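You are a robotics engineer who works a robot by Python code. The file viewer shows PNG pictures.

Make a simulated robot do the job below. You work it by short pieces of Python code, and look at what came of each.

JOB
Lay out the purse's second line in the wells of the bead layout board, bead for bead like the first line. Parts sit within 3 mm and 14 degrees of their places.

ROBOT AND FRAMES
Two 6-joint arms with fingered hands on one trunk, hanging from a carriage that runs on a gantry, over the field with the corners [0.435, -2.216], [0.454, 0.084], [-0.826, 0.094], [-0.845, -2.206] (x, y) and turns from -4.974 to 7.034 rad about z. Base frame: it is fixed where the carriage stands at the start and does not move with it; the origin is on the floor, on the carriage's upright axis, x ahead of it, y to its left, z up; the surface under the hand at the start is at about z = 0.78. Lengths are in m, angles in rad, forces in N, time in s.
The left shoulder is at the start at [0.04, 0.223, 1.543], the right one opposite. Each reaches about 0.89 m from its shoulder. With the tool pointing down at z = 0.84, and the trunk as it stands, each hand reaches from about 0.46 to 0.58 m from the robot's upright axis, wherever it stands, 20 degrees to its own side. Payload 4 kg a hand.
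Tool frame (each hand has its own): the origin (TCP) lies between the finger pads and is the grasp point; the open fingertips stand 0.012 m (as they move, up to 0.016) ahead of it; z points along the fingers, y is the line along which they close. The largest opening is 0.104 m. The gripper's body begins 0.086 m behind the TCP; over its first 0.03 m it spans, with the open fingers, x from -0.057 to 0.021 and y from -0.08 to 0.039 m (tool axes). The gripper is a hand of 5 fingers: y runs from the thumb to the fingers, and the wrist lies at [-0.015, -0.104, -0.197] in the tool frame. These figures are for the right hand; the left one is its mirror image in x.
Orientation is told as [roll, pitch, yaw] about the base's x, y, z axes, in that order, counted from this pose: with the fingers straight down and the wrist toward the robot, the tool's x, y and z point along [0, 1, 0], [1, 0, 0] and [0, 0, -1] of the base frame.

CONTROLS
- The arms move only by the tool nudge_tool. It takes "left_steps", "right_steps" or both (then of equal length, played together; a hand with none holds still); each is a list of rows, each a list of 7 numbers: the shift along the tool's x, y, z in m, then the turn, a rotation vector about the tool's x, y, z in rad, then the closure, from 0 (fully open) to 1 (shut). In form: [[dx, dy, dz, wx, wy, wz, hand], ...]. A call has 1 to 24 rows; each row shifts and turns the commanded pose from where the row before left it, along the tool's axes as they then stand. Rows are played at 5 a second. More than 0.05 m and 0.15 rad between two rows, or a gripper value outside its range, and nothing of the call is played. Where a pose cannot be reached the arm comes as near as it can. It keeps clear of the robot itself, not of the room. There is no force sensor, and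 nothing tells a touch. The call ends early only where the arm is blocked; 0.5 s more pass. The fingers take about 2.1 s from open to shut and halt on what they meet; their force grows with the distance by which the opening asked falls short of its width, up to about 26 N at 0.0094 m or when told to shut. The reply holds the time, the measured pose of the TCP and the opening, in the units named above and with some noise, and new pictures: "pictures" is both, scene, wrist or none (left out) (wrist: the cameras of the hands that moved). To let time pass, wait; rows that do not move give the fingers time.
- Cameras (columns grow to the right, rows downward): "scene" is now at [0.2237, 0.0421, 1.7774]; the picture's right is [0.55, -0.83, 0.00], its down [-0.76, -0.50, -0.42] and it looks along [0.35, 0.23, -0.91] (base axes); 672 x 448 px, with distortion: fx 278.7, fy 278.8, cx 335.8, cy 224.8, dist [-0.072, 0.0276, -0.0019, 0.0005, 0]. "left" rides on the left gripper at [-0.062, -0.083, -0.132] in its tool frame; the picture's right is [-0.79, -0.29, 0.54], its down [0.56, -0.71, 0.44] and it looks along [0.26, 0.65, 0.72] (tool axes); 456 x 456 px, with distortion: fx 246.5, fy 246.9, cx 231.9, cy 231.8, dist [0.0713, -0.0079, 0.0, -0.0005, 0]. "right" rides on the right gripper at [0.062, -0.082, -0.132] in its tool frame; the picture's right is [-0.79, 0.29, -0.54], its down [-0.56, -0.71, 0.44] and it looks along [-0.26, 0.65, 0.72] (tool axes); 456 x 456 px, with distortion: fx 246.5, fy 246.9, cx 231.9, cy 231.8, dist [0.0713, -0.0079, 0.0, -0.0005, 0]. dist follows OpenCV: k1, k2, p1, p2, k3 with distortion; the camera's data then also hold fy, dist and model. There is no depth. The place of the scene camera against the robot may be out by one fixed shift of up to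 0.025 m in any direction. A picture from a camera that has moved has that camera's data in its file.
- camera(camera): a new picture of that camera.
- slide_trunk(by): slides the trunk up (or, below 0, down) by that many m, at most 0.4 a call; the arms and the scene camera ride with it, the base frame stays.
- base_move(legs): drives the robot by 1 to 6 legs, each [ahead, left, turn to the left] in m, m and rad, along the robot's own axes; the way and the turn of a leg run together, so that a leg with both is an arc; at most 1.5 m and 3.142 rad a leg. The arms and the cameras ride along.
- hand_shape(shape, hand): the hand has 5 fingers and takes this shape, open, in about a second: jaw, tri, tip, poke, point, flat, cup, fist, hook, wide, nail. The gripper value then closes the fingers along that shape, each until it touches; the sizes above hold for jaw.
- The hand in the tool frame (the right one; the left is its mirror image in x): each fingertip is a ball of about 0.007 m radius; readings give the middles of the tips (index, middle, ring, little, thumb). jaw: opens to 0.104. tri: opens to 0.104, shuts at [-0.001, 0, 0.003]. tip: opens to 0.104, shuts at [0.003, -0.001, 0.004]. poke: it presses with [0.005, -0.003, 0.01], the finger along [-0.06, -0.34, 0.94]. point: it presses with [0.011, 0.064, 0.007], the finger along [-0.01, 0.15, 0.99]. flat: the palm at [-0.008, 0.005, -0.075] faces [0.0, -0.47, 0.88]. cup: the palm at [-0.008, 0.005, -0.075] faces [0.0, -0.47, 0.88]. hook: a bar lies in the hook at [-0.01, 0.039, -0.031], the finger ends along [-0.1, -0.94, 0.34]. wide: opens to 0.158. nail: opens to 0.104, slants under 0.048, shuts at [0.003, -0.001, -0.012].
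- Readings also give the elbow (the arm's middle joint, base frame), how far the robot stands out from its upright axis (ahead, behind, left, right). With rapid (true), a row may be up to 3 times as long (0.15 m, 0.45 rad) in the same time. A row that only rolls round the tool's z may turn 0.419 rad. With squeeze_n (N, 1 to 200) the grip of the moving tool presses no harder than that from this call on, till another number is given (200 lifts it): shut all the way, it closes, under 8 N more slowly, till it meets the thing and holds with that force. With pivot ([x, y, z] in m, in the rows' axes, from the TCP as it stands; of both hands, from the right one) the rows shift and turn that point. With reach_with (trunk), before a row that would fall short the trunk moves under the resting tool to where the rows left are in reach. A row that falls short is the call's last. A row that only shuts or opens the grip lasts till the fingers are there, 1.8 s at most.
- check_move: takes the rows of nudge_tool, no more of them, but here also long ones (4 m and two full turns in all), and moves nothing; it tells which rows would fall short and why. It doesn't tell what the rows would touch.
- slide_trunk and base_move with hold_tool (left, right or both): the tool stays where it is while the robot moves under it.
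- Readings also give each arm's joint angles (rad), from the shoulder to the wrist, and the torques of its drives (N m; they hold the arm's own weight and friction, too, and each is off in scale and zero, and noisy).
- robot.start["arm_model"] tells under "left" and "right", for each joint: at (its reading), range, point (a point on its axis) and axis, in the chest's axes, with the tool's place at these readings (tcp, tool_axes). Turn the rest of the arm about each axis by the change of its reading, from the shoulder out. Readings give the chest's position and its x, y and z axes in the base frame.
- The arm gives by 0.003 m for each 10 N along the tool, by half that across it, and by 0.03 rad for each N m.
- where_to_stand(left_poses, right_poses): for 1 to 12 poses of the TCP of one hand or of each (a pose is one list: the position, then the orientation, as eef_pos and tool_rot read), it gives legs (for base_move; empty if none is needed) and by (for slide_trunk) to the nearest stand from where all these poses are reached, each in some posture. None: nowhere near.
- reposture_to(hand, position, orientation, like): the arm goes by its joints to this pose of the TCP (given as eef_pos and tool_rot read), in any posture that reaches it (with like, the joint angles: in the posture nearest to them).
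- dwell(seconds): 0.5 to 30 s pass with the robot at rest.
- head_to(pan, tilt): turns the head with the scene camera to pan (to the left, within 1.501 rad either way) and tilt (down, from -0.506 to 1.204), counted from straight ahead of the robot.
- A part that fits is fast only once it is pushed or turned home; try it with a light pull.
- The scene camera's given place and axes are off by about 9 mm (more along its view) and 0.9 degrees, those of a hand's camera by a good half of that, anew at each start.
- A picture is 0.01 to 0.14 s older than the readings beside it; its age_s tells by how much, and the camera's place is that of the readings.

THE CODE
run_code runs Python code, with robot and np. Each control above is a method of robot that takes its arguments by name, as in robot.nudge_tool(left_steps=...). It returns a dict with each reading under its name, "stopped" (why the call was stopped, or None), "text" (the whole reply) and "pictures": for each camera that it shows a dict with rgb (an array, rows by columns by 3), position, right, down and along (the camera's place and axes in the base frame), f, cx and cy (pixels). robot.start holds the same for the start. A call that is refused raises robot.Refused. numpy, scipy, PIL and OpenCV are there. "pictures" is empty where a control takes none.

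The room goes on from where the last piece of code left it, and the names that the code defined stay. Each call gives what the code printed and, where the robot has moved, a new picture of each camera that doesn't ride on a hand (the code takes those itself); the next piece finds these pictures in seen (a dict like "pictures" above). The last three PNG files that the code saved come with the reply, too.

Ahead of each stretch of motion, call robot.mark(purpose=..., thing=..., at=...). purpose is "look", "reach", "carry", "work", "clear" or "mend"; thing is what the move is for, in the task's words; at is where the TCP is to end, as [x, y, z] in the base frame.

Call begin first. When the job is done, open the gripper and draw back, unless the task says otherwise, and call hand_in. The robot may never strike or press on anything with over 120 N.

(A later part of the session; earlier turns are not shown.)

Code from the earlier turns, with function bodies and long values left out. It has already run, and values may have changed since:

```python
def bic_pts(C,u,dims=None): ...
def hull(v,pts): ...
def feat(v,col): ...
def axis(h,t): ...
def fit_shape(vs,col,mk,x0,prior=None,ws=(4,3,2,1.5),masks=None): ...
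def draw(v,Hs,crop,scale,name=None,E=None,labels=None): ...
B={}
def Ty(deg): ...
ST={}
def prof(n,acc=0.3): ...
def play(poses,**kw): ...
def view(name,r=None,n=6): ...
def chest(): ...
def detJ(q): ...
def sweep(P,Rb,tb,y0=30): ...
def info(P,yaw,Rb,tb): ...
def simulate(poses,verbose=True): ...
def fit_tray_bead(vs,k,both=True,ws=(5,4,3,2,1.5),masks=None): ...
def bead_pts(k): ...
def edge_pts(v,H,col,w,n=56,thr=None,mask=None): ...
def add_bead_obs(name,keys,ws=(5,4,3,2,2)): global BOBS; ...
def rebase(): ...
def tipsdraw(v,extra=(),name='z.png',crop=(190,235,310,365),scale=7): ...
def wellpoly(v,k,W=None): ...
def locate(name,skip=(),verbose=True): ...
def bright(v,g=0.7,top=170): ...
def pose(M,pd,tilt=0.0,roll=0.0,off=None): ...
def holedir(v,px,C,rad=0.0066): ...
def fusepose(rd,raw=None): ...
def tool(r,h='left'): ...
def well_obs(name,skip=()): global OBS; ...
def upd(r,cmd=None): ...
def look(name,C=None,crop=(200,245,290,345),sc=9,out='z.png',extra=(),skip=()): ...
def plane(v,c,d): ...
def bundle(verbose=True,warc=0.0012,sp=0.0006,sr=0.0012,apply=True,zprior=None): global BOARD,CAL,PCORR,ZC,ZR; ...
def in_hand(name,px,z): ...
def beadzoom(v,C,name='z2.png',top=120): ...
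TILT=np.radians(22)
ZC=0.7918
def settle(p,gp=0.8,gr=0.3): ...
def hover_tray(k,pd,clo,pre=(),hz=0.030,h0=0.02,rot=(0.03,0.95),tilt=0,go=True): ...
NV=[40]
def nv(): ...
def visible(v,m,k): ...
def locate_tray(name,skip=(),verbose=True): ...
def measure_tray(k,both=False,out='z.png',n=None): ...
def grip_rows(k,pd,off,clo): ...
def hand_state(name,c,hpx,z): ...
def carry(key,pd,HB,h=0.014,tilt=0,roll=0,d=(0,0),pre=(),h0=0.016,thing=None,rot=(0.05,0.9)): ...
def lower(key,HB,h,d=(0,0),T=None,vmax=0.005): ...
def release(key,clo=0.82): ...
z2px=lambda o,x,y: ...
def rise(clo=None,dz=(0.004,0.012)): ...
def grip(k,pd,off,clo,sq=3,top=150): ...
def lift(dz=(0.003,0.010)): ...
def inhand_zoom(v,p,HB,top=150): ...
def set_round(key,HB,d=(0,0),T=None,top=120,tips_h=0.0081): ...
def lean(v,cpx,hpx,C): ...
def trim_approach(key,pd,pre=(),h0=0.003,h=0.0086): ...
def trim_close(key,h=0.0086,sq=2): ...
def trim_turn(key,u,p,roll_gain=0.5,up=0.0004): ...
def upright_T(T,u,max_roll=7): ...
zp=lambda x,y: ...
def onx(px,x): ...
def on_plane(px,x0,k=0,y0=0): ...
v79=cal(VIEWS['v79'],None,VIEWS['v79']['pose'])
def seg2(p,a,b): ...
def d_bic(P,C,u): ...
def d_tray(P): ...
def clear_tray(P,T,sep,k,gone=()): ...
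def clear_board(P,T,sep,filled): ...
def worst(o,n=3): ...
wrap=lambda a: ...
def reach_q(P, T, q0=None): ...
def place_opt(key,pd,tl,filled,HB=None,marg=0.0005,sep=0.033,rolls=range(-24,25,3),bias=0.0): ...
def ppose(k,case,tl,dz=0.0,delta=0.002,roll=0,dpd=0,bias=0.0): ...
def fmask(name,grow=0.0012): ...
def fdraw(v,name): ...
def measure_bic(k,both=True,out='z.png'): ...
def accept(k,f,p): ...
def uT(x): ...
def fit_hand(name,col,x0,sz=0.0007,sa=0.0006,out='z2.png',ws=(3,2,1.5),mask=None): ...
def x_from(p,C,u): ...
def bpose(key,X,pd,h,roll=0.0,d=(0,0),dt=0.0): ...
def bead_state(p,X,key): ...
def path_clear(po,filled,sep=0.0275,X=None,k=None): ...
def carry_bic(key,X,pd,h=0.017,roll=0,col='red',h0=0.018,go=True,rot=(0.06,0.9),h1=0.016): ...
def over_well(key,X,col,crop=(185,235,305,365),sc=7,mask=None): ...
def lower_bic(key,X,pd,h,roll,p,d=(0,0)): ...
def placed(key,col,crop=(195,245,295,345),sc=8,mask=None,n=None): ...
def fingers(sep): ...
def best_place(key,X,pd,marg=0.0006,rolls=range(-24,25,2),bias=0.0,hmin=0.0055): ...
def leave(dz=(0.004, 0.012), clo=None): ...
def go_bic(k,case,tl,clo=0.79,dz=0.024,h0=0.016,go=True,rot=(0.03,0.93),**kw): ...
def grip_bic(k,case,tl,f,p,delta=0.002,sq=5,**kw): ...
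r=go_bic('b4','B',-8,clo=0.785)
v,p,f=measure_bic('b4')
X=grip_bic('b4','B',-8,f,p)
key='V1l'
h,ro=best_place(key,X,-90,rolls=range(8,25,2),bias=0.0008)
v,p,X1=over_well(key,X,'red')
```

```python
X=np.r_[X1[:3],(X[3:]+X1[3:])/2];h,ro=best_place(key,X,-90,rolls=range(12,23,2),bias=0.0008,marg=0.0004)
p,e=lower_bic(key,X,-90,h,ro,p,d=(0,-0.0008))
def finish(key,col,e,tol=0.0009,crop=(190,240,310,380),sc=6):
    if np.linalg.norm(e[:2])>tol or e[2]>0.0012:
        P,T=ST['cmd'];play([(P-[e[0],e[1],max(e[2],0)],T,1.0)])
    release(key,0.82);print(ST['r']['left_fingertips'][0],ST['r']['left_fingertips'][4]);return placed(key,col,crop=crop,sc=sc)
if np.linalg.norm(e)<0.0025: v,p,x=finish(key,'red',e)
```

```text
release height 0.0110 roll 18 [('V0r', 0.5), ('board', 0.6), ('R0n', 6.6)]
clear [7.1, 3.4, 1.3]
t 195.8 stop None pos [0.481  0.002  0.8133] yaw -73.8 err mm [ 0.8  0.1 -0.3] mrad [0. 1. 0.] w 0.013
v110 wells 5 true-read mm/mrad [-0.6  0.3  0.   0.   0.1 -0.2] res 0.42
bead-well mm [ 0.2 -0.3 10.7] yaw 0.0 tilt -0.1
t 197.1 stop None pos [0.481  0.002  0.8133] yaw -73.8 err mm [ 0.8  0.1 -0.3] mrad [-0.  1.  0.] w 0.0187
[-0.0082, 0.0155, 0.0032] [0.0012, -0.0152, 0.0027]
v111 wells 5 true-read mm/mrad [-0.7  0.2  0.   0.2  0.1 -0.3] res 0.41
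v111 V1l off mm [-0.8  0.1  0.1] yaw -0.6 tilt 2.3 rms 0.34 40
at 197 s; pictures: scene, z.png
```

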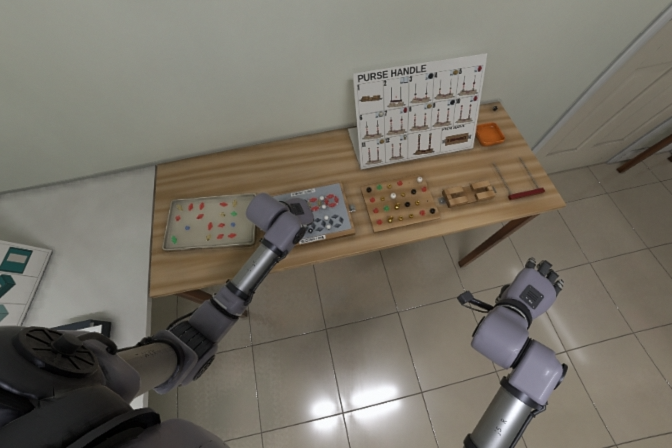

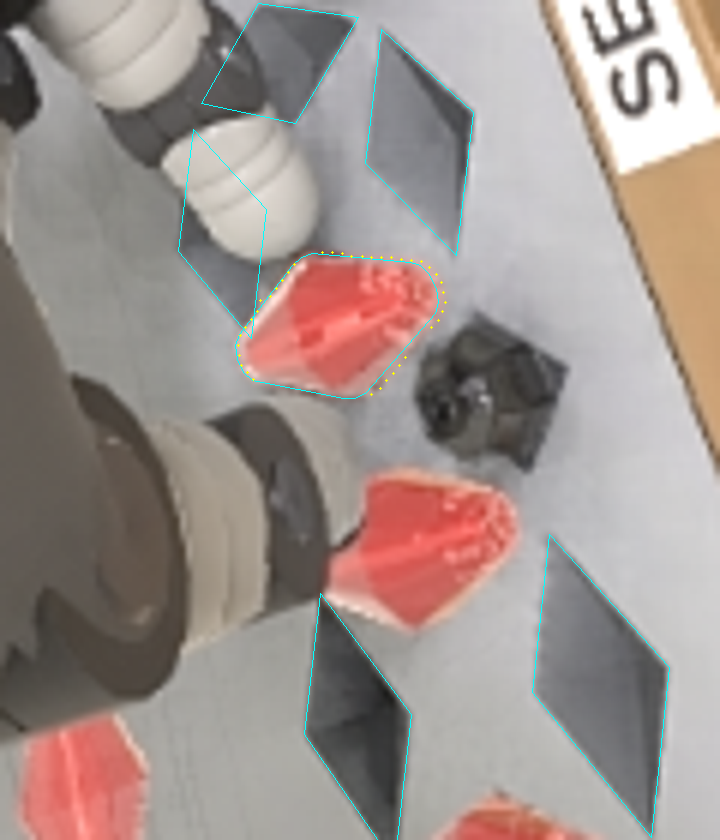

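```python
def pick_table(k,case,tls,rolls=(0,-5,5),biases=(0,-0.0007,0.0007),seps=(0.0355,),deltas=(0.002,0.0028),dpds=(0,),top=6):
    rows=[]
    for tl in tls:
      for ro in rolls:
        for bi in biases:
          for de in deltas:
            for dp in dpds:
              for s_ in seps:
                P,T,pd=ppose(k,case,tl,delta=de,roll=ro,bias=bi,dpd=dp);o=clear_tray(P,T,s_,k);rows.append((round(min(o.values())*1000,1),tl,ro,bi,de,dp,s_,[(a,float(b)) for a,b in worst(o)]))
    for r_ in sorted(rows,key=lambda r:-r[0])[:top]: print(r_)
pick_table('b5','A',(14,20),dpds=(0,8))
settle(p,0.5);po=go_bic('b5','A',18,clo=0.80,go=False)
```

```text
(np.float64(0.0), 14, -5, 0, 0.0028, 0, 0.0355, [('floor', 0.0), ('rim', 0.4), ('b10', 1.8)])
(np.float64(0.0), 14, -5, 0, 0.0028, 8, 0.0355, [('floor', 0.0), ('rim', 0.5), ('b10', 3.6)])
(np.float64(0.0), 14, -5, -0.0007, 0.0028, 0, 0.0355, [('floor', 0.0), ('rim', 1.0), ('b10', 1.3)])
(np.float64(0.0), 14, -5, -0.0007, 0.0028, 8, 0.0355, [('floor', 0.0), ('rim', 1.2), ('b10', 3.0)])
(np.float64(-0.1), 14, 0, -0.0007, 0.0028, 0, 0.0355, [('rim', -0.1), ('floor', 1.6), ('b10', 2.4)])
(np.float64(-0.1), 14, 0, -0.0007, 0.0028, 8, 0.0355, [('rim', -0.1), ('floor', 1.6), ('b10', 4.0)])
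sim n 17 err 0.0000 maxdq 0.17 lim/det [ 0.59 24.7 ] True
pd -8 clear [3.8, 9.1, 10.4, 10.7, 13.2, 18.1, 10.9, 12.6, 22.0, 26.4, 24.4, 26.9, 19.4, 18.7, 19.2, 17.8, 15.1]
at 197 s; pictures: none, as the robot has not moved
```

```python
kw=dict(roll=-2.5,bias=-0.0007,dpd=4)
r=go_bic('b5','A',14,clo=0.80,**kw);print(r['left_fingertips'][0],r['left_fingertips'][4])
v,p,f=measure_bic('b5')
```

```text
sim n 18 err 0.0000 maxdq 0.17 lim/det [ 0.59 24.2 ] True
pd -4 clear [3.8, 9.1, 10.3, 10.5, 14.0, 15.4, 13.7, 13.8, 15.7, 29.1, 24.5, 28.2, 23.3, 18.2, 18.4, 18.9, 17.5, 15.6]
t 201.2 stop None pos [0.6246 0.2215 0.8223] yaw 10.0 err mm [ 0.5 -1.2  0.2] mrad [-6. -2. -3.] w 0.021
[-0.0062, 0.017, 0.0039] [0.0002, -0.0178, 0.0029]
v112 landmarks ['b6', 'b10'] true-read [ 0.   1.1  0.2  0.5  0.3 -0.8] res 0.93
v112 b5 shift mm [0.1 0.4] [(85, 0.5, 48), (231, 0.8, 40), (262, 0.9, 40)] map h 82 true-cmd [ 0.5 -0.1  0.4]
at 201 s; pictures: scene, z.png
```

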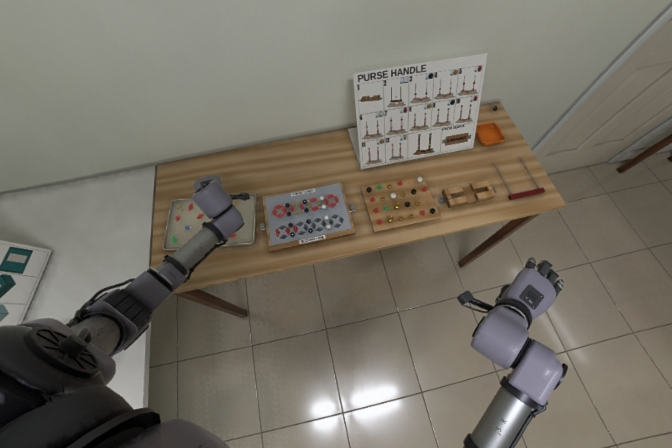

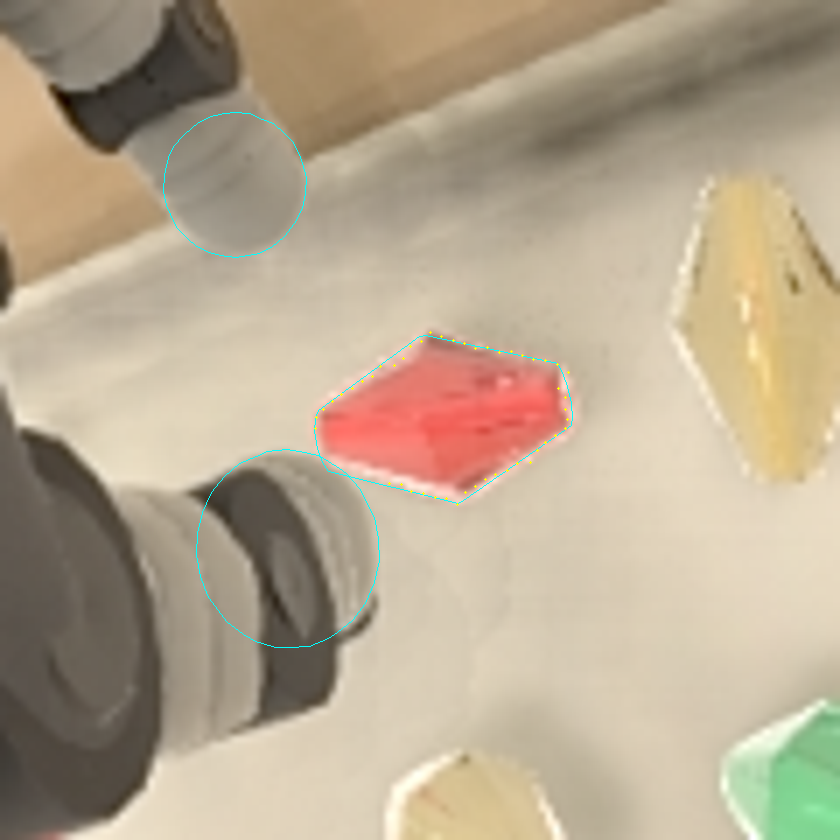

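```python
kw['dpd']=1
X=grip_bic('b5','A',14,f,p,delta=0.0026,**kw)
```

```text
[('rim', 0.4), ('floor', 0.6), ('b10', 2.4)]
t 203.5 stop None pos [0.6246 0.2223 0.7986] yaw 9.9 err mm [ 0.4 -0.7 -0.1] mrad [-4. -2. -4.] w 0.0113
[-0.0063, 0.011, 0.0041] [-0.0008, -0.0136, 0.0029] [5.92, 11.74, 0.07, 4.57, -1.28, 0.04, 0.19]
v113 landmarks ['b6'] true-read [-0.   0.3  0.1 -0.   0.  -0. ] res 0.06
if unmoved [-2.6 -0.5  6.4] [1.7 8.2]
v113 in hand mm [-2.8 -0.8  6.5] along pinch 0.1 along bead 0.1 below tips 2.8 skew 15.1 tilt 7.9 rms 0.39 32
at 204 s; pictures: scene, z2.png
```

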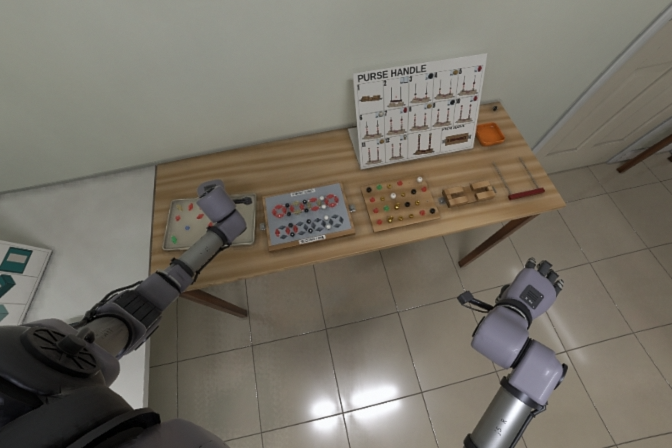

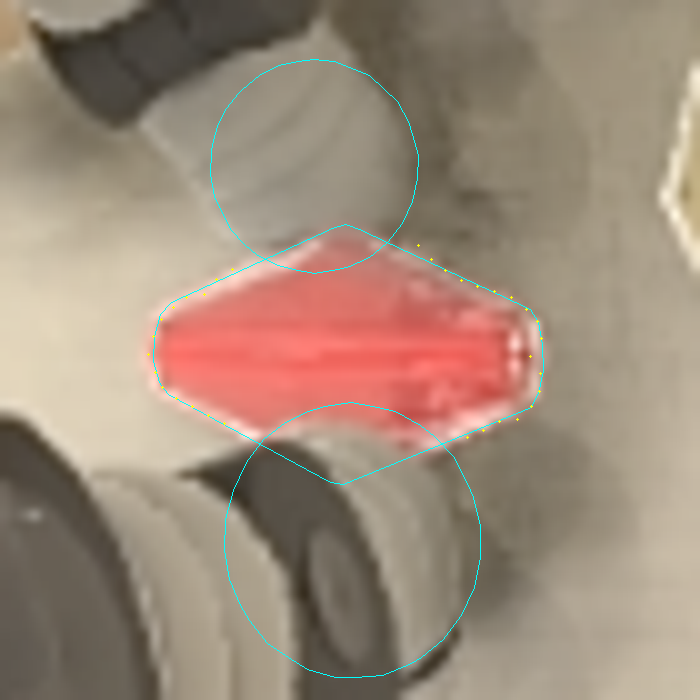

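```python
key='V1r'
for pd_ in (-90,-94): h,ro=best_place(key,X,pd_,rolls=range(-10,11,2))
best_place('H0f',X,0,rolls=range(-10,21,2))
h,ro=best_place(key,X,-92,rolls=range(-10,11,2))
po=carry_bic(key,X,-92,h=h+0.009,roll=ro,go=False)
```

```text
release height 0.0093 roll -6 [('R1f', 0.7), ('V1l', 0.8), ('board', 3.5)]
release height 0.0088 roll 0 [('R1f', 0.7), ('V1l', 0.9), ('board', 3.5)]
release height 0.0098 roll 12 [('V0r', 0.6), ('board', 0.9), ('FH0n', 4.3)]
release height 0.0093 roll -2 [('R1f', 0.6), ('V1l', 1.1), ('board', 4.6)]
sim n 17 err 0.0000 maxdq 0.19 lim/det [ 0.74 20.31] True
bead heights [-2, 5, 10, 14, 18, 21, 24, 26, 28, 29, 30, 30, 30, 28, 26, 22, 18] clear [4.0, 8.2, 11.3, 15.2, 12.8, 13.6, 25.2, 21.4, 23.0, 13.1, 11.1, 14.5, 17.6, 13.7, 10.2, 9.6, 7.1]
at 204 s; pictures: none, as the robot has not moved
```

```python
carry_bic(key,X,-92,h=h+0.009,roll=ro)
v,p,X1=over_well(key,X,'red')
```

```text
sim n 17 err 0.0000 maxdq 0.19 lim/det [ 0.74 20.31] True
bead heights [-2, 5, 10, 14, 18, 21, 24, 26, 28, 29, 30, 30, 30, 28, 26, 22, 18] clear [4.0, 8.2, 11.3, 15.2, 12.8, 13.6, 25.2, 21.4, 23.0, 13.1, 11.1, 14.5, 17.6, 13.7, 10.2, 9.6, 7.1]
t 207.3 stop None pos [ 0.4825 -0.0293  0.8199] yaw -63.0 err mm [ 0.7 -1.1 -0.7] mrad [-3.  0.  3.] w 0.012
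v114 wells 7 true-read mm/mrad [-0.7  0.9  0.4 -0.1  0.  -0.1] res 0.24
v114 in hand mm [-3.  -1.4  6.5] along pinch -0.4 along bead -0.3 below tips 2.8 skew 13.5 tilt 12.2 rms 0.25 32
bead-well mm [-0.6  0.1 18.1] yaw -0.1 tilt 4.2
true-cmd [-0.1 -0.2 -0.3] [-0.0063, 0.0099, 0.0041] [0.0004, -0.0144, 0.0032]
at 207 s; pictures: scene, z2.png, z.png
```

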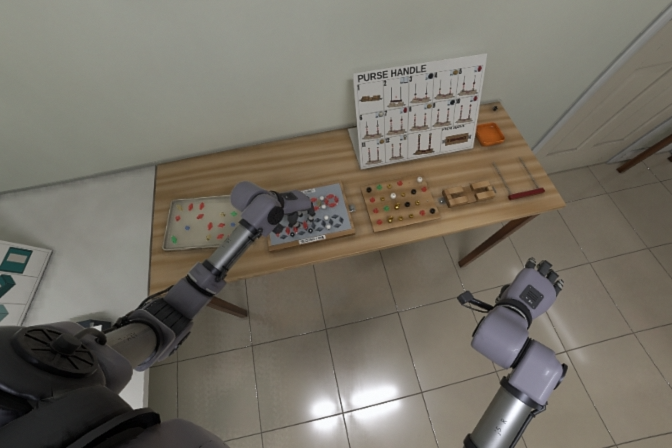

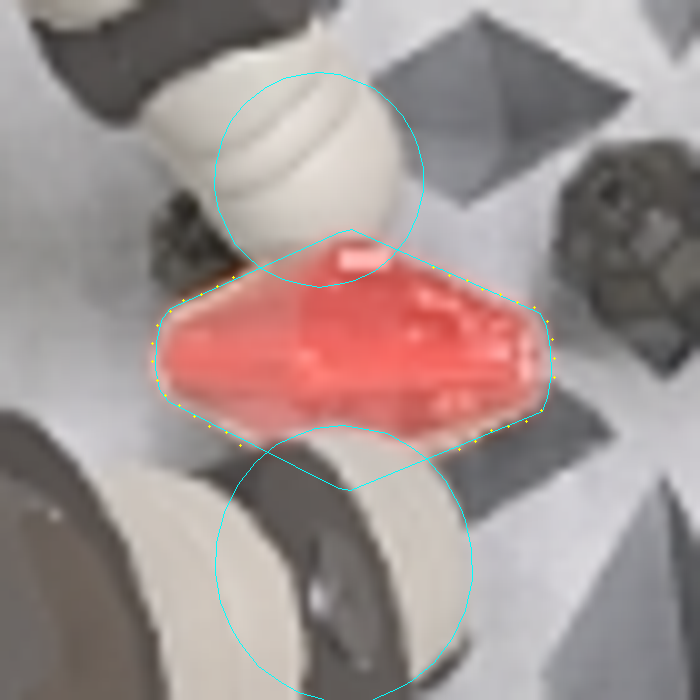

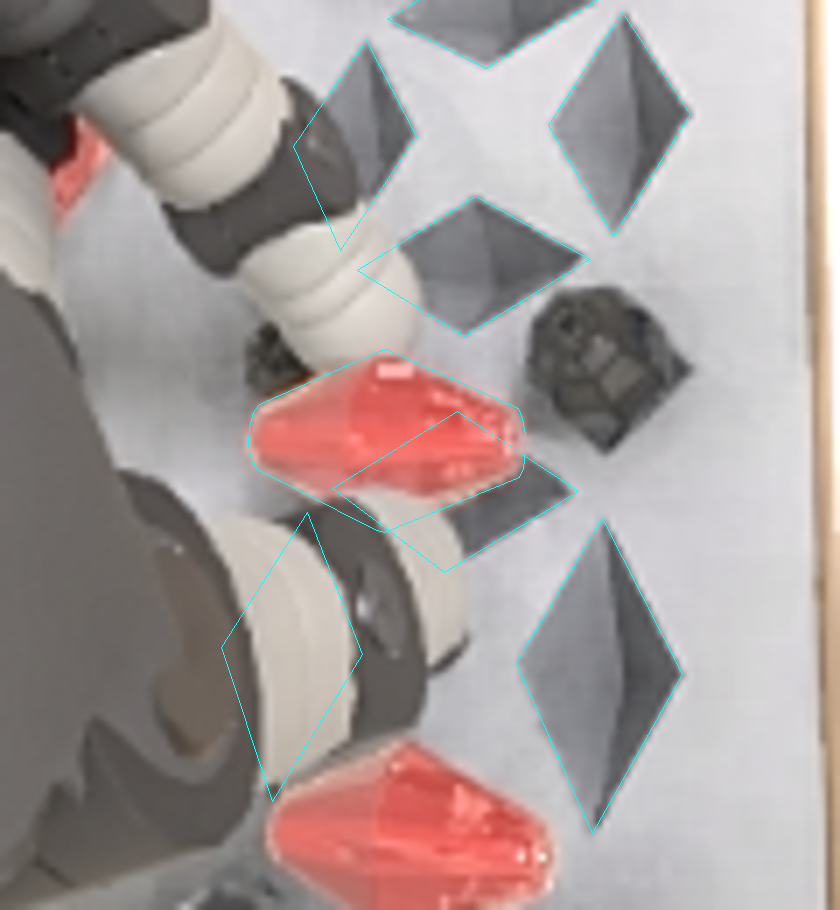

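```python
X=np.r_[X1[:3],(X[3:]+X1[3:])/2];h,ro=best_place(key,X,-92,rolls=range(-4,3,2))
p,e=lower_bic(key,X,-92,h,ro,p)
if np.linalg.norm(e)<0.0025: v,p,x=finish(key,'red',e)
```

```text
release height 0.0093 roll -4 [('V1l', 0.7), ('R1f', 0.7), ('board', 4.3)]
clear [5.2, 2.5, 0.9]
t 208.4 stop None pos [ 0.483  -0.0286  0.8104] yaw -64.1 err mm [ 0.4 -0.2 -1. ] mrad [ 5. -3.  0.] w 0.0115
v115 wells 6 true-read mm/mrad [-1.   0.   0.1  0.   0.  -0.2] res 0.18
bead-well mm [-0.5 -0.1  8.4] yaw -2.0 tilt 0.2
t 209.6 stop None pos [ 0.4831 -0.0285  0.8104] yaw -64.1 err mm [ 0.6 -0.1 -0.9] mrad [ 5. -4.  0.] w 0.0179
[-0.0069, 0.0147, 0.0039] [-0.0001, -0.018, 0.0029]
v116 wells 6 true-read mm/mrad [-0.5  0.2  0.3 -0.1 -0.   0. ] res 0.29
v116 V1r off mm [-0.4  0.1  0.1] yaw 1.9 tilt 5.1 rms 0.39 45
at 210 s; pictures: scene, z.png
```

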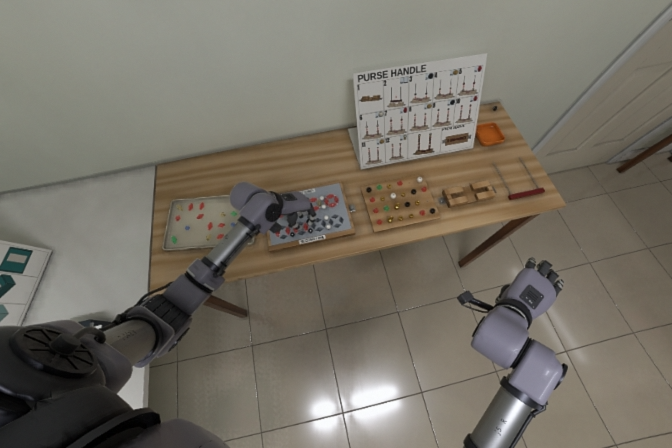

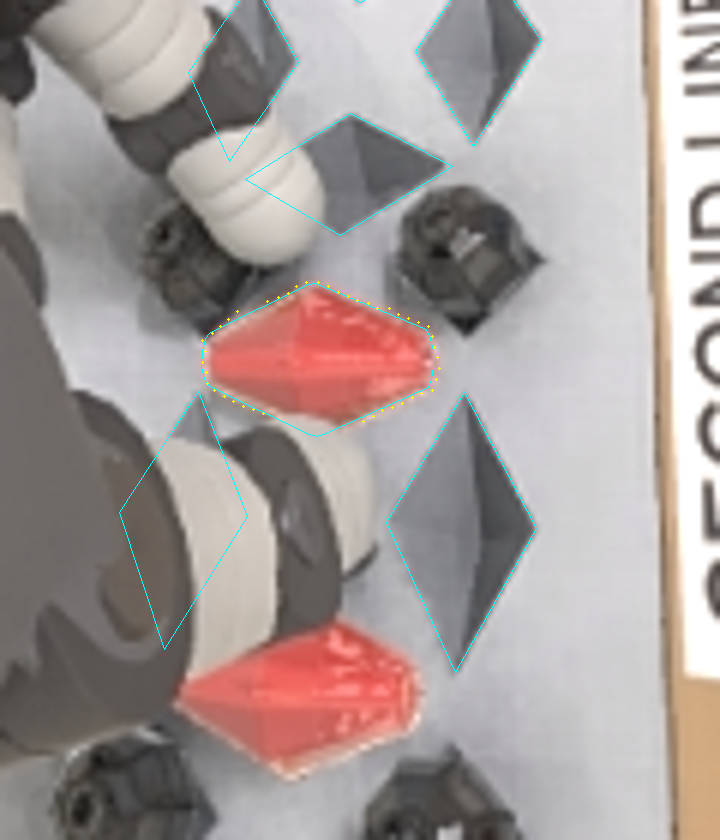

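```python
pick_table('b6','A',(16,),rolls=(0,),top=2)
settle(p,0.5);r=go_bic('b6','A',16,clo=0.785);print(r['left_fingertips'][0],r['left_fingertips'][4])
v,p,f=measure_bic('b6')
```

```text
(np.float64(1.5), 16, 0, 0, 0.0028, 0, 0.0355, [('floor', 1.5), ('rim', 11.9), ('sp0', 21.7)])
(np.float64(1.5), 16, 0, -0.0007, 0.0028, 0, 0.0355, [('floor', 1.5), ('rim', 11.7), ('sp0', 21.5)])
sim n 11 err 0.0000 maxdq 0.32 lim/det [ 0.8  17.88] True
pd -115 clear [2.7, 8.6, 11.3, 15.4, 17.2, 11.8, 16.2, 25.0, 20.3, 15.7, 16.1]
t 212.5 stop None pos [0.6212 0.1828 0.8215] yaw -102.2 err mm [ 0.6 -0.9 -0.6] mrad [-3. -0. -1.] w 0.0218
[-0.0068, 0.0183, 0.0038] [0.0006, -0.0179, 0.0029]
v117 landmarks ['b10', 'b12'] true-read [ 0.4  1.3  0.4  0.2 -0.2 -0.8] res 0.75
v117 b6 shift mm [ 0.6 -0.2] [(338, 0.33, 52), (155, 0.74, 44), (120, 0.73, 42)] map h 335 true-cmd [ 1.   0.5 -0.3]
at 212 s; pictures: scene, z.png
```

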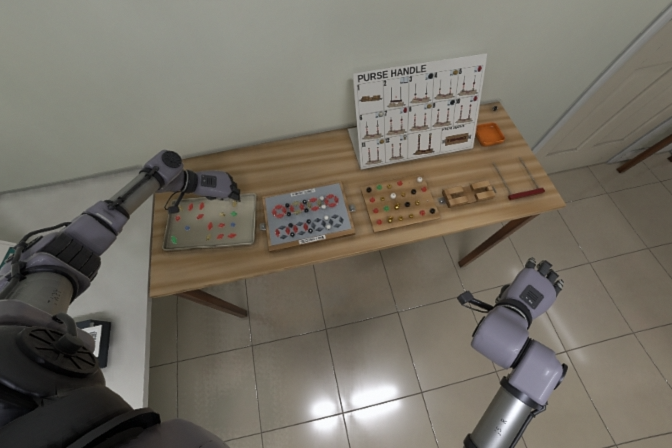

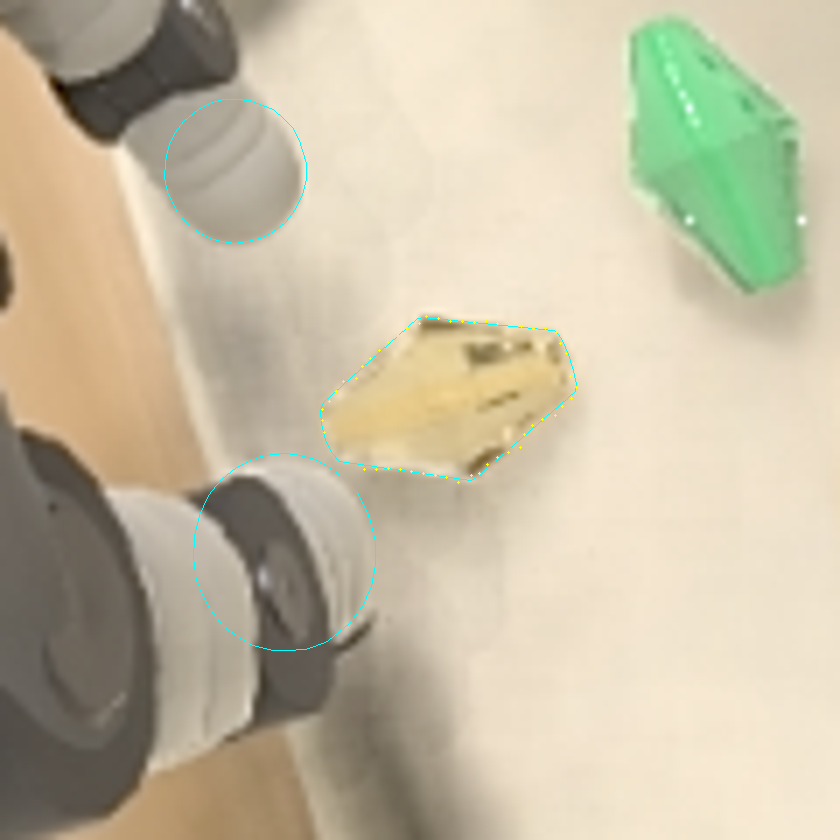

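```python
X=grip_bic('b6','A',16,f,p,delta=0.0023,dpd=-3)
```

```text
[('floor', 1.0), ('rim', 11.0), ('sp0', 22.6)]
t 214.9 stop None pos [0.6207 0.1827 0.7985] yaw -102.1 err mm [-0.4 -0.8  0.1] mrad [-0. -1. -3.] w 0.013
[-0.006, 0.012, 0.004] [0.0013, -0.0126, 0.0029] [6.92, 17.06, 0.08, 2.83, 0.0, 0.04, 0.15]
v118 landmarks ['b10', 'b12'] true-read [ 0.3  1.3  0.3  0.1 -0.1 -0.5] res 0.48
if unmoved [-2.8 -0.5  6.5] [-3.  6.]
v118 in hand mm [-2.8  0.3  6.2] along pinch 1.2 along bead 0.4 below tips 2.5 skew 7.9 tilt 7.0 rms 0.33 27
at 215 s; pictures: scene, z2.png
```

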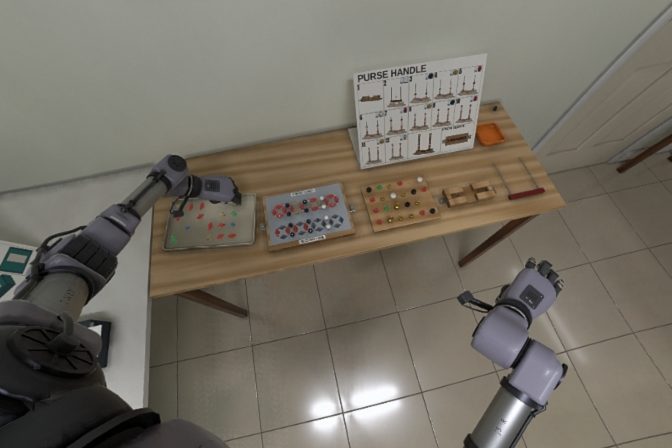

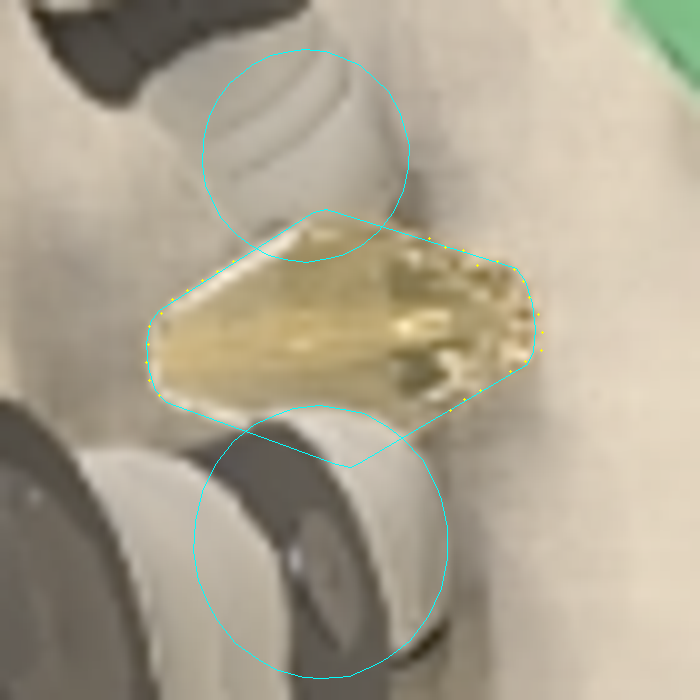

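```python
key='V2l';h,ro=best_place(key,X,-90,rolls=range(8,25,2),bias=0.0008)
carry_bic(key,X,-90,h=h+0.009,roll=ro,col='gold')
v,p,X1=over_well(key,X,'gold')
```

```text
release height 0.0100 roll 14 [('V1r', 0.7), ('board', 0.8), ('R1n', 4.5)]
sim n 11 err 0.0000 maxdq 0.39 lim/det [ 0.59 18.43] True
bead heights [-2, 5, 12, 19, 24, 28, 30, 31, 30, 25, 19] clear [4.3, 11.3, 18.4, 22.5, 20.2, 10.0, 8.9, 15.5, 11.0, 12.2, 8.2]
t 217.5 stop None pos [ 0.4803 -0.0545  0.8221] yaw -67.4 err mm [-1.  -1.4  0.8] mrad [-2.  1. -0.] w 0.013
v119 wells 7 true-read mm/mrad [-0.6  0.4  0.  -0.1 -0.   0.4] res 0.2
v119 in hand mm [-3.7 -0.   6.2] along pinch 1.0 along bead -0.5 below tips 2.5 skew 8.6 tilt 9.3 rms 0.26 27
bead-well mm [-2.5 -1.1 19.9] yaw -1.2 tilt 2.0
true-cmd [-1.6 -1.   0.8] [-0.005, 0.0104, 0.0041] [0.0013, -0.0126, 0.0029]
at 218 s; pictures: scene, z2.png, z.png
```

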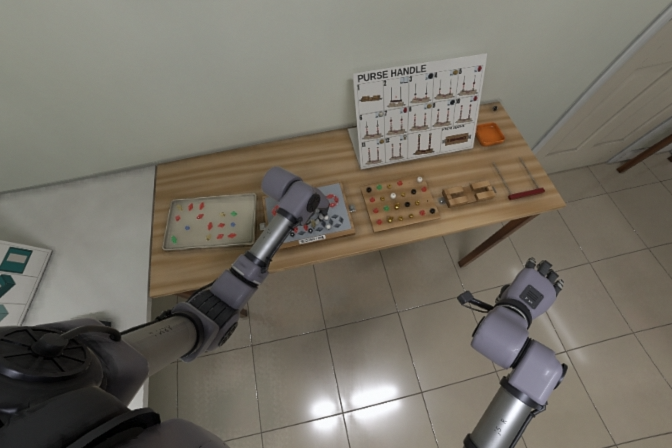

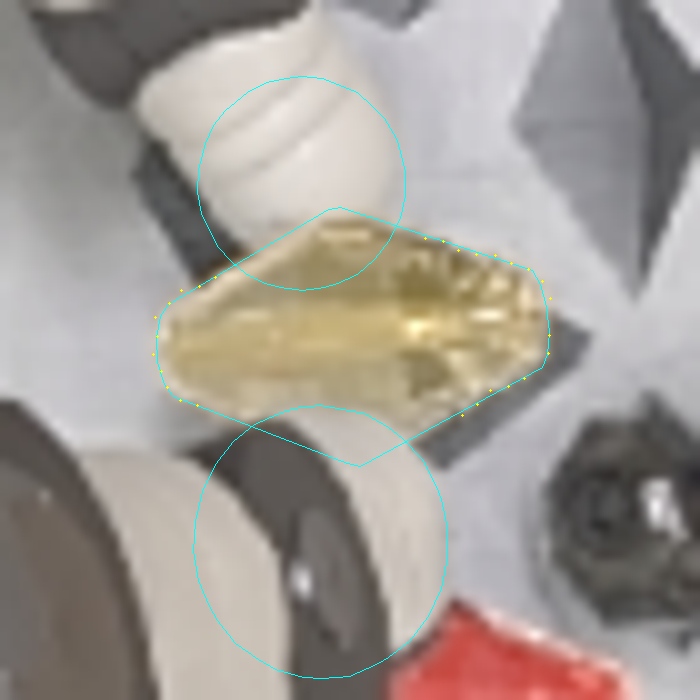

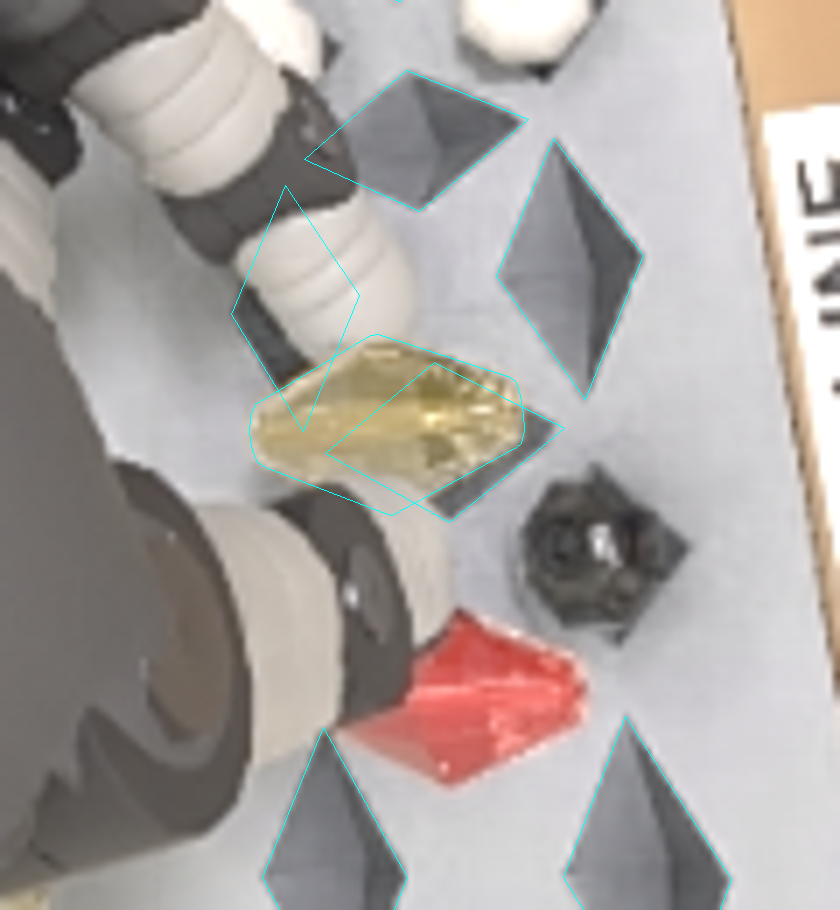

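```python
X=np.r_[0.3*X[:3]+0.7*X1[:3],(X[3:]+X1[3:])/2];h,ro=best_place(key,X,-90,rolls=range(12,19,2),bias=0.0008,marg=0.0005)
p,e=lower_bic(key,X,-90,h,ro,p,d=(0,-0.0008))
if np.linalg.norm(e)<0.0025: v,p,x=finish(key,'gold',e)
```

```text
release height 0.0100 roll 14 [('V1r', 0.5), ('board', 0.6), ('R1n', 4.8)]
clear [6.9, 3.1, 1.0]
t 218.6 stop None pos [ 0.4826 -0.0541  0.8115] yaw -67.3 err mm [ 0.5 -0.2 -0.7] mrad [ 1.  0. -3.] w 0.013
v120 wells 7 true-read mm/mrad [-0.3  0.4  0.6 -0.2 -0.   0.5] res 0.18
bead-well mm [ 0.1 -0.6 10. ] yaw -0.2 tilt -0.0
t 219.8 stop None pos [ 0.4826 -0.054   0.8115] yaw -67.3 err mm [ 0.5 -0.2 -0.6] mrad [ 1.  0. -3.] w 0.0173
[-0.0074, 0.0133, 0.0043] [0.001, -0.0147, 0.0024]
v121 wells 6 true-read mm/mrad [-0.2  0.5  0.2 -0.2 -0.   0.6] res 0.25
v121 V2l off mm [-0.2  0.1  0. ] yaw -0.4 tilt 6.8 rms 0.43 35
at 220 s; pictures: scene, z.png
```

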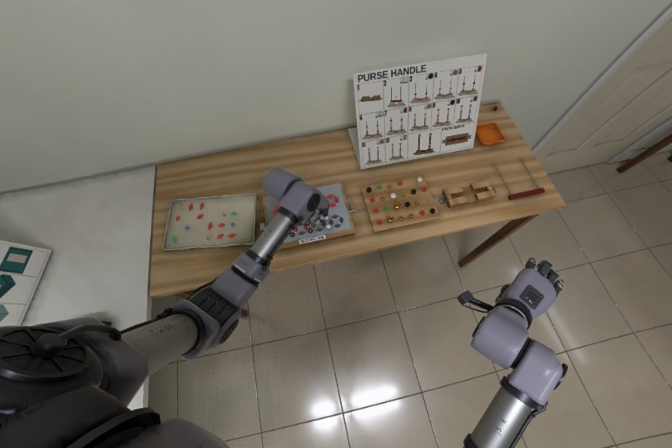

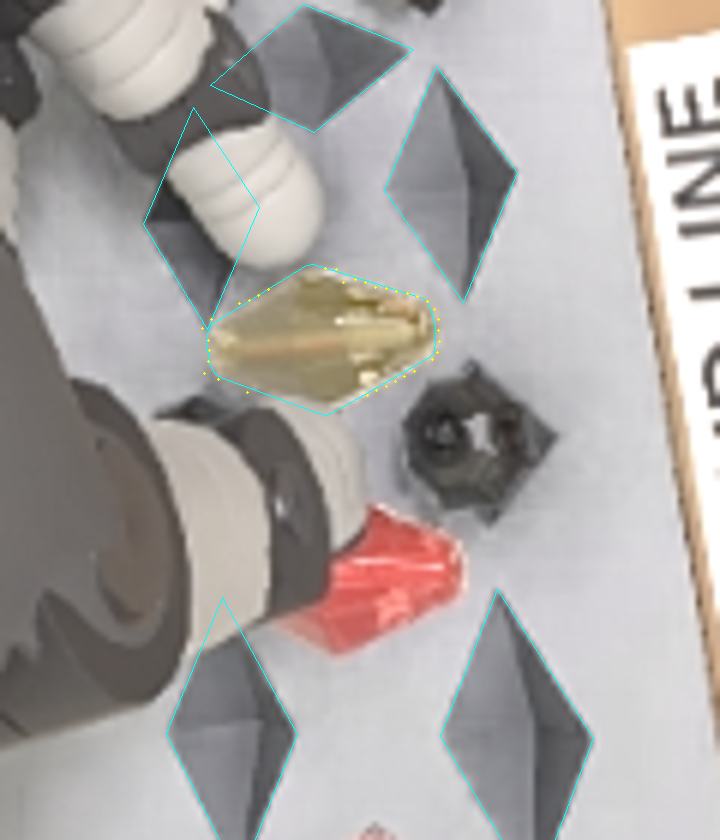

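```python
pick_table('b13','B',(-8,-12),rolls=(0,-3),dpds=(0,-5,5),top=8)
settle(p,0.5);po=go_bic('b13','B',-10,clo=0.80,go=False)
```

```text
(np.float64(1.9), -8, 0, -0.0007, 0.0028, 5, 0.0355, [('b14', 1.9), ('floor', 2.1), ('rim', 14.4)])
(np.float64(1.9), -12, 0, -0.0007, 0.0028, 5, 0.0355, [('b14', 1.9), ('floor', 2.1), ('rim', 14.5)])
(np.float64(1.7), -8, 0, -0.0007, 0.0028, -5, 0.0355, [('b14', 1.7), ('floor', 2.1), ('rim', 11.7)])
(np.float64(1.7), -12, 0, -0.0007, 0.0028, -5, 0.0355, [('b14', 1.7), ('floor', 2.1), ('rim', 11.8)])
(np.float64(1.6), -8, 0, -0.0007, 0.0028, 0, 0.0355, [('b14', 1.6), ('floor', 2.1), ('rim', 13.0)])
(np.float64(1.6), -12, 0, -0.0007, 0.0028, 0, 0.0355, [('b14', 1.6), ('floor', 2.1), ('rim', 13.1)])
(np.float64(1.4), -12, -3, 0, 0.0028, 0, 0.0355, [('floor', 1.4), ('b14', 1.7), ('rim', 13.5)])
(np.float64(1.4), -12, -3, 0, 0.0028, -5, 0.0355, [('floor', 1.4), ('b14', 1.8), ('rim', 12.1)])
sim n 12 err 0.0000 maxdq 0.28 lim/det [ 0.59 14.93] True
pd -108 clear [3.6, 9.6, 9.6, 13.1, 15.6, 20.0, 25.2, 23.5, 22.8, 18.0, 15.3, 16.5]
at 220 s; pictures: none, as the robot has not moved
```

```python
kw=dict(bias=-0.0005)
r=go_bic('b13','B',-10,clo=0.795,**kw);print(r['left_fingertips'][0],r['left_fingertips'][4])
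v,p,f=measure_bic('b13')
```

```text
sim n 12 err 0.0000 maxdq 0.28 lim/det [ 0.59 14.91] True
pd -108 clear [3.6, 9.6, 9.6, 13.1, 15.6, 20.0, 25.2, 23.5, 22.9, 17.9, 15.5, 16.3]
t 222.7 stop None pos [0.5233 0.2735 0.8216] yaw -94.0 err mm [1.5 0.2 0.7] mrad [ 0.  2. -2.] w 0.0233
[-0.0074, 0.0171, 0.0038] [0.0, -0.0195, 0.0032]
no landmarks
v122 b13 shift mm [ 1.8 -0.2] [(7, 0.59, 38), (164, 0.62, 41), (322, 0.77, 21)] map h 162 true-cmd [1.5 0.2 0.7]
at 223 s; pictures: scene, z.png
```

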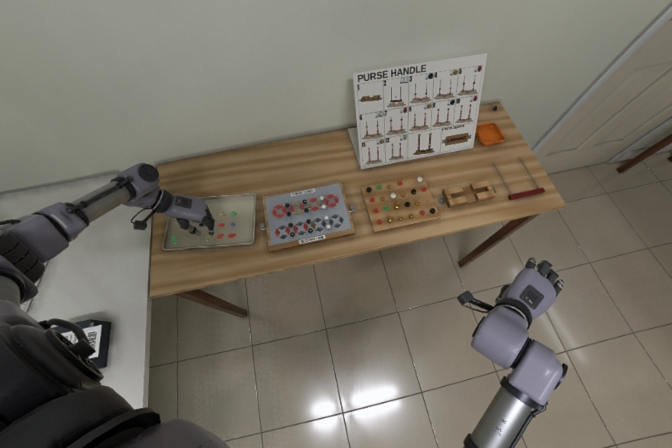

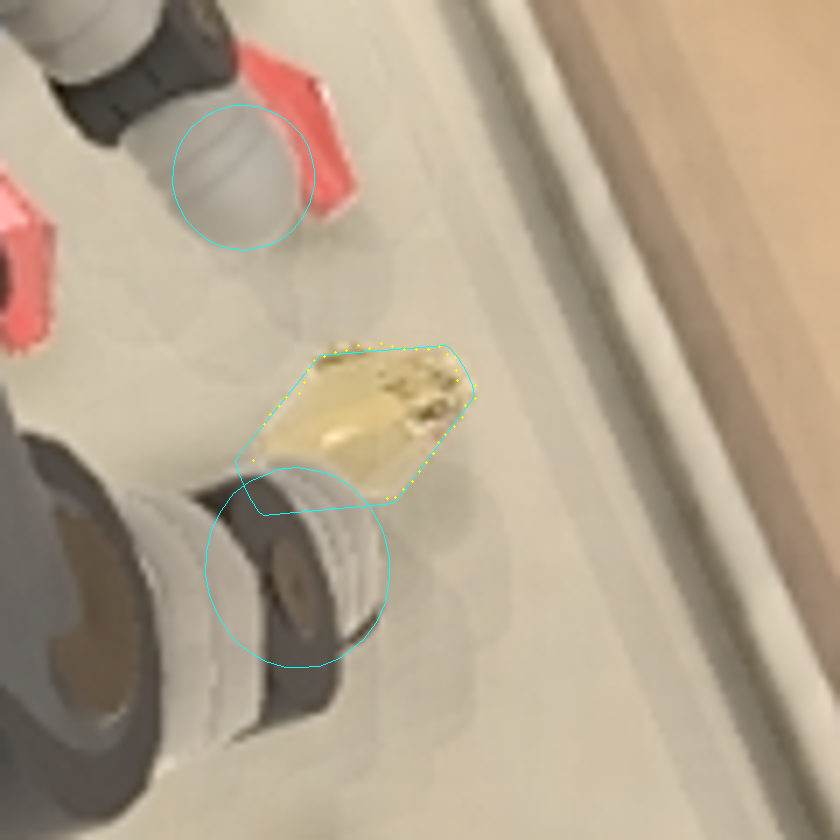

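```python
n='v%d'%NV[0];m=fmask(n)
for h_ in (162,7,342):
    ff=fit_shape([v,v79],'gold',lambda x:bic_pts(np.r_[x[:2],ZC],axis(x[2],TILT)),[*B['b13']['xy'],np.radians(h_)],ws=(4,3,2,2),masks=[m,np.zeros_like(m)]);print(h_,ff[0][:2],np.degrees(ff[0][2]),ff[1:3])
f=fit_tray_bead([v],'b13',both=False,ws=(4,3,2,2),masks=[m])[0];print((f[0][:2]-B['b13']['xy'])*1000,np.degrees(f[0][2]),f[1:3])
draw(bright(v),[hull(v,bic_pts(np.r_[f[0][:2],ZC],axis(f[0][2],TILT)))]+[hull(v,bead_pts(j)) for j in('b14','b12','b15')],(190,240,300,340),8,'z.png',E=f[3][0]);
```

```text
162 [0.5182 0.274 ] 163.5803741012783 (0.8067297346297307, 98)
7 [0.5194 0.2739] 6.525616300055733 (0.7845271458333853, 56)
342 [0.5175 0.2743] 338.6262024682156 (0.8145226595884181, 79)
[ 1.3824 -0.4986] 164.36710122563645 (0.6214107064698993, 41)
at 223 s; pictures: z.png
```

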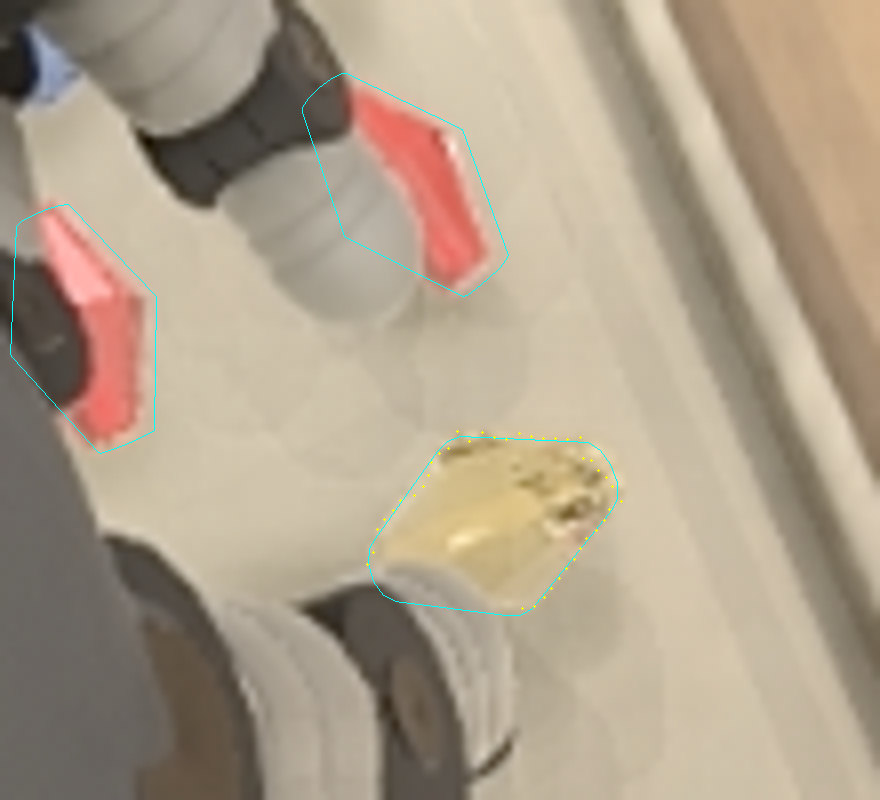

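```python
X=grip_bic('b13','B',-10,f,p,delta=0.0022,dpd=-2,**kw)
```

```text
[('b14', 1.0), ('floor', 1.5), ('rim', 14.0)]
t 224.9 stop None pos [0.5224 0.2724 0.797 ] yaw -93.9 err mm [-0.8 -0.4 -0.1] mrad [ 2.  2. -2.] w 0.0122
[-0.0066, 0.0133, 0.0037] [0.0002, -0.0114, 0.003] [4.19, 17.16, 0.03, 1.3, -0.09, -0.17, 0.15]
no landmarks
if unmoved [-2.2 -0.9  5.7] [ -2.  -11.8]
v123 in hand mm [-3.   0.3  5.5] along pinch 1.2 along bead 0.2 below tips 1.8 skew -2.3 tilt -11.4 rms 0.28 26
at 225 s; pictures: scene, z2.png
```

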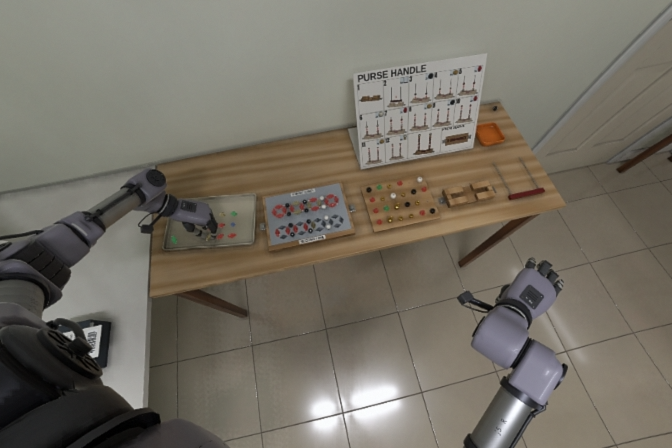

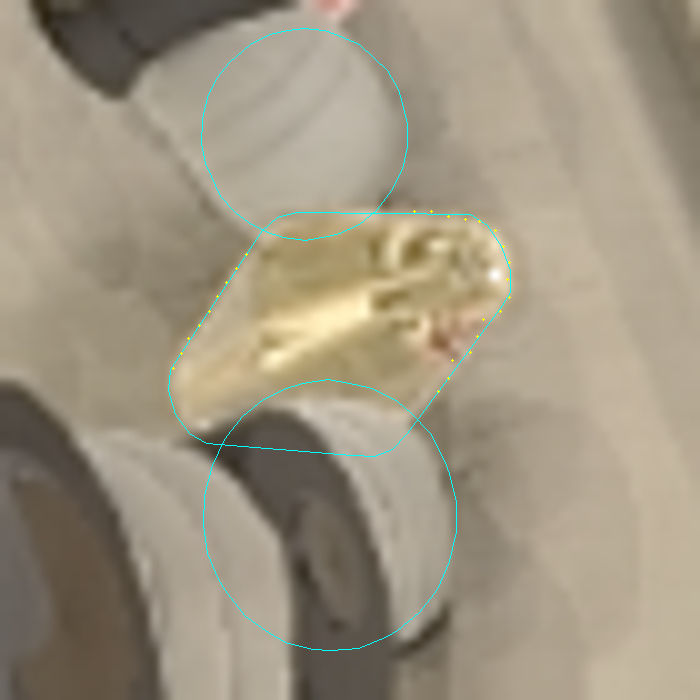

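```python
key='V2r';h,ro=best_place(key,X,-90,rolls=range(-4,15,2))
carry_bic(key,X,-90,h=h+0.009,roll=ro,col='gold')
v,p,X1=over_well(key,X,'gold')
```

```text
release height 0.0100 roll 12 [('board', 0.8), ('V2l', 0.9), ('R2n', 2.3)]
sim n 13 err 0.0000 maxdq 0.30 lim/det [ 0.46 14.73] True
bead heights [-1, 6, 12, 18, 22, 26, 28, 30, 31, 30, 28, 24, 19] clear [4.6, 10.5, 9.7, 8.9, 13.9, 21.9, 23.5, 15.0, 12.6, 11.3, 12.3, 11.4, 6.0]
t 228.0 stop None pos [ 0.4786 -0.0866  0.8212] yaw -78.3 err mm [-1.2 -1.2 -0.1] mrad [1. 5. 3.] w 0.0
v124 wells 5 true-read mm/mrad [-0.4  0.4 -0.2  0.1 -0.   0.1] res 0.27
v124 in hand mm [-1.6  0.6  5.5] along pinch 1.1 along bead 1.7 below tips 1.8 skew -2.1 tilt -12.2 rms 0.81 8
bead-well mm [-0.1 -0.8 19. ] yaw 0.1 tilt -1.1
true-cmd [-1.5 -0.8 -0.3] [-0.0058, 0.0067, 0.0038] [-0.0003, -0.0069, 0.0026]
at 228 s; pictures: scene, z2.png, z.png
```

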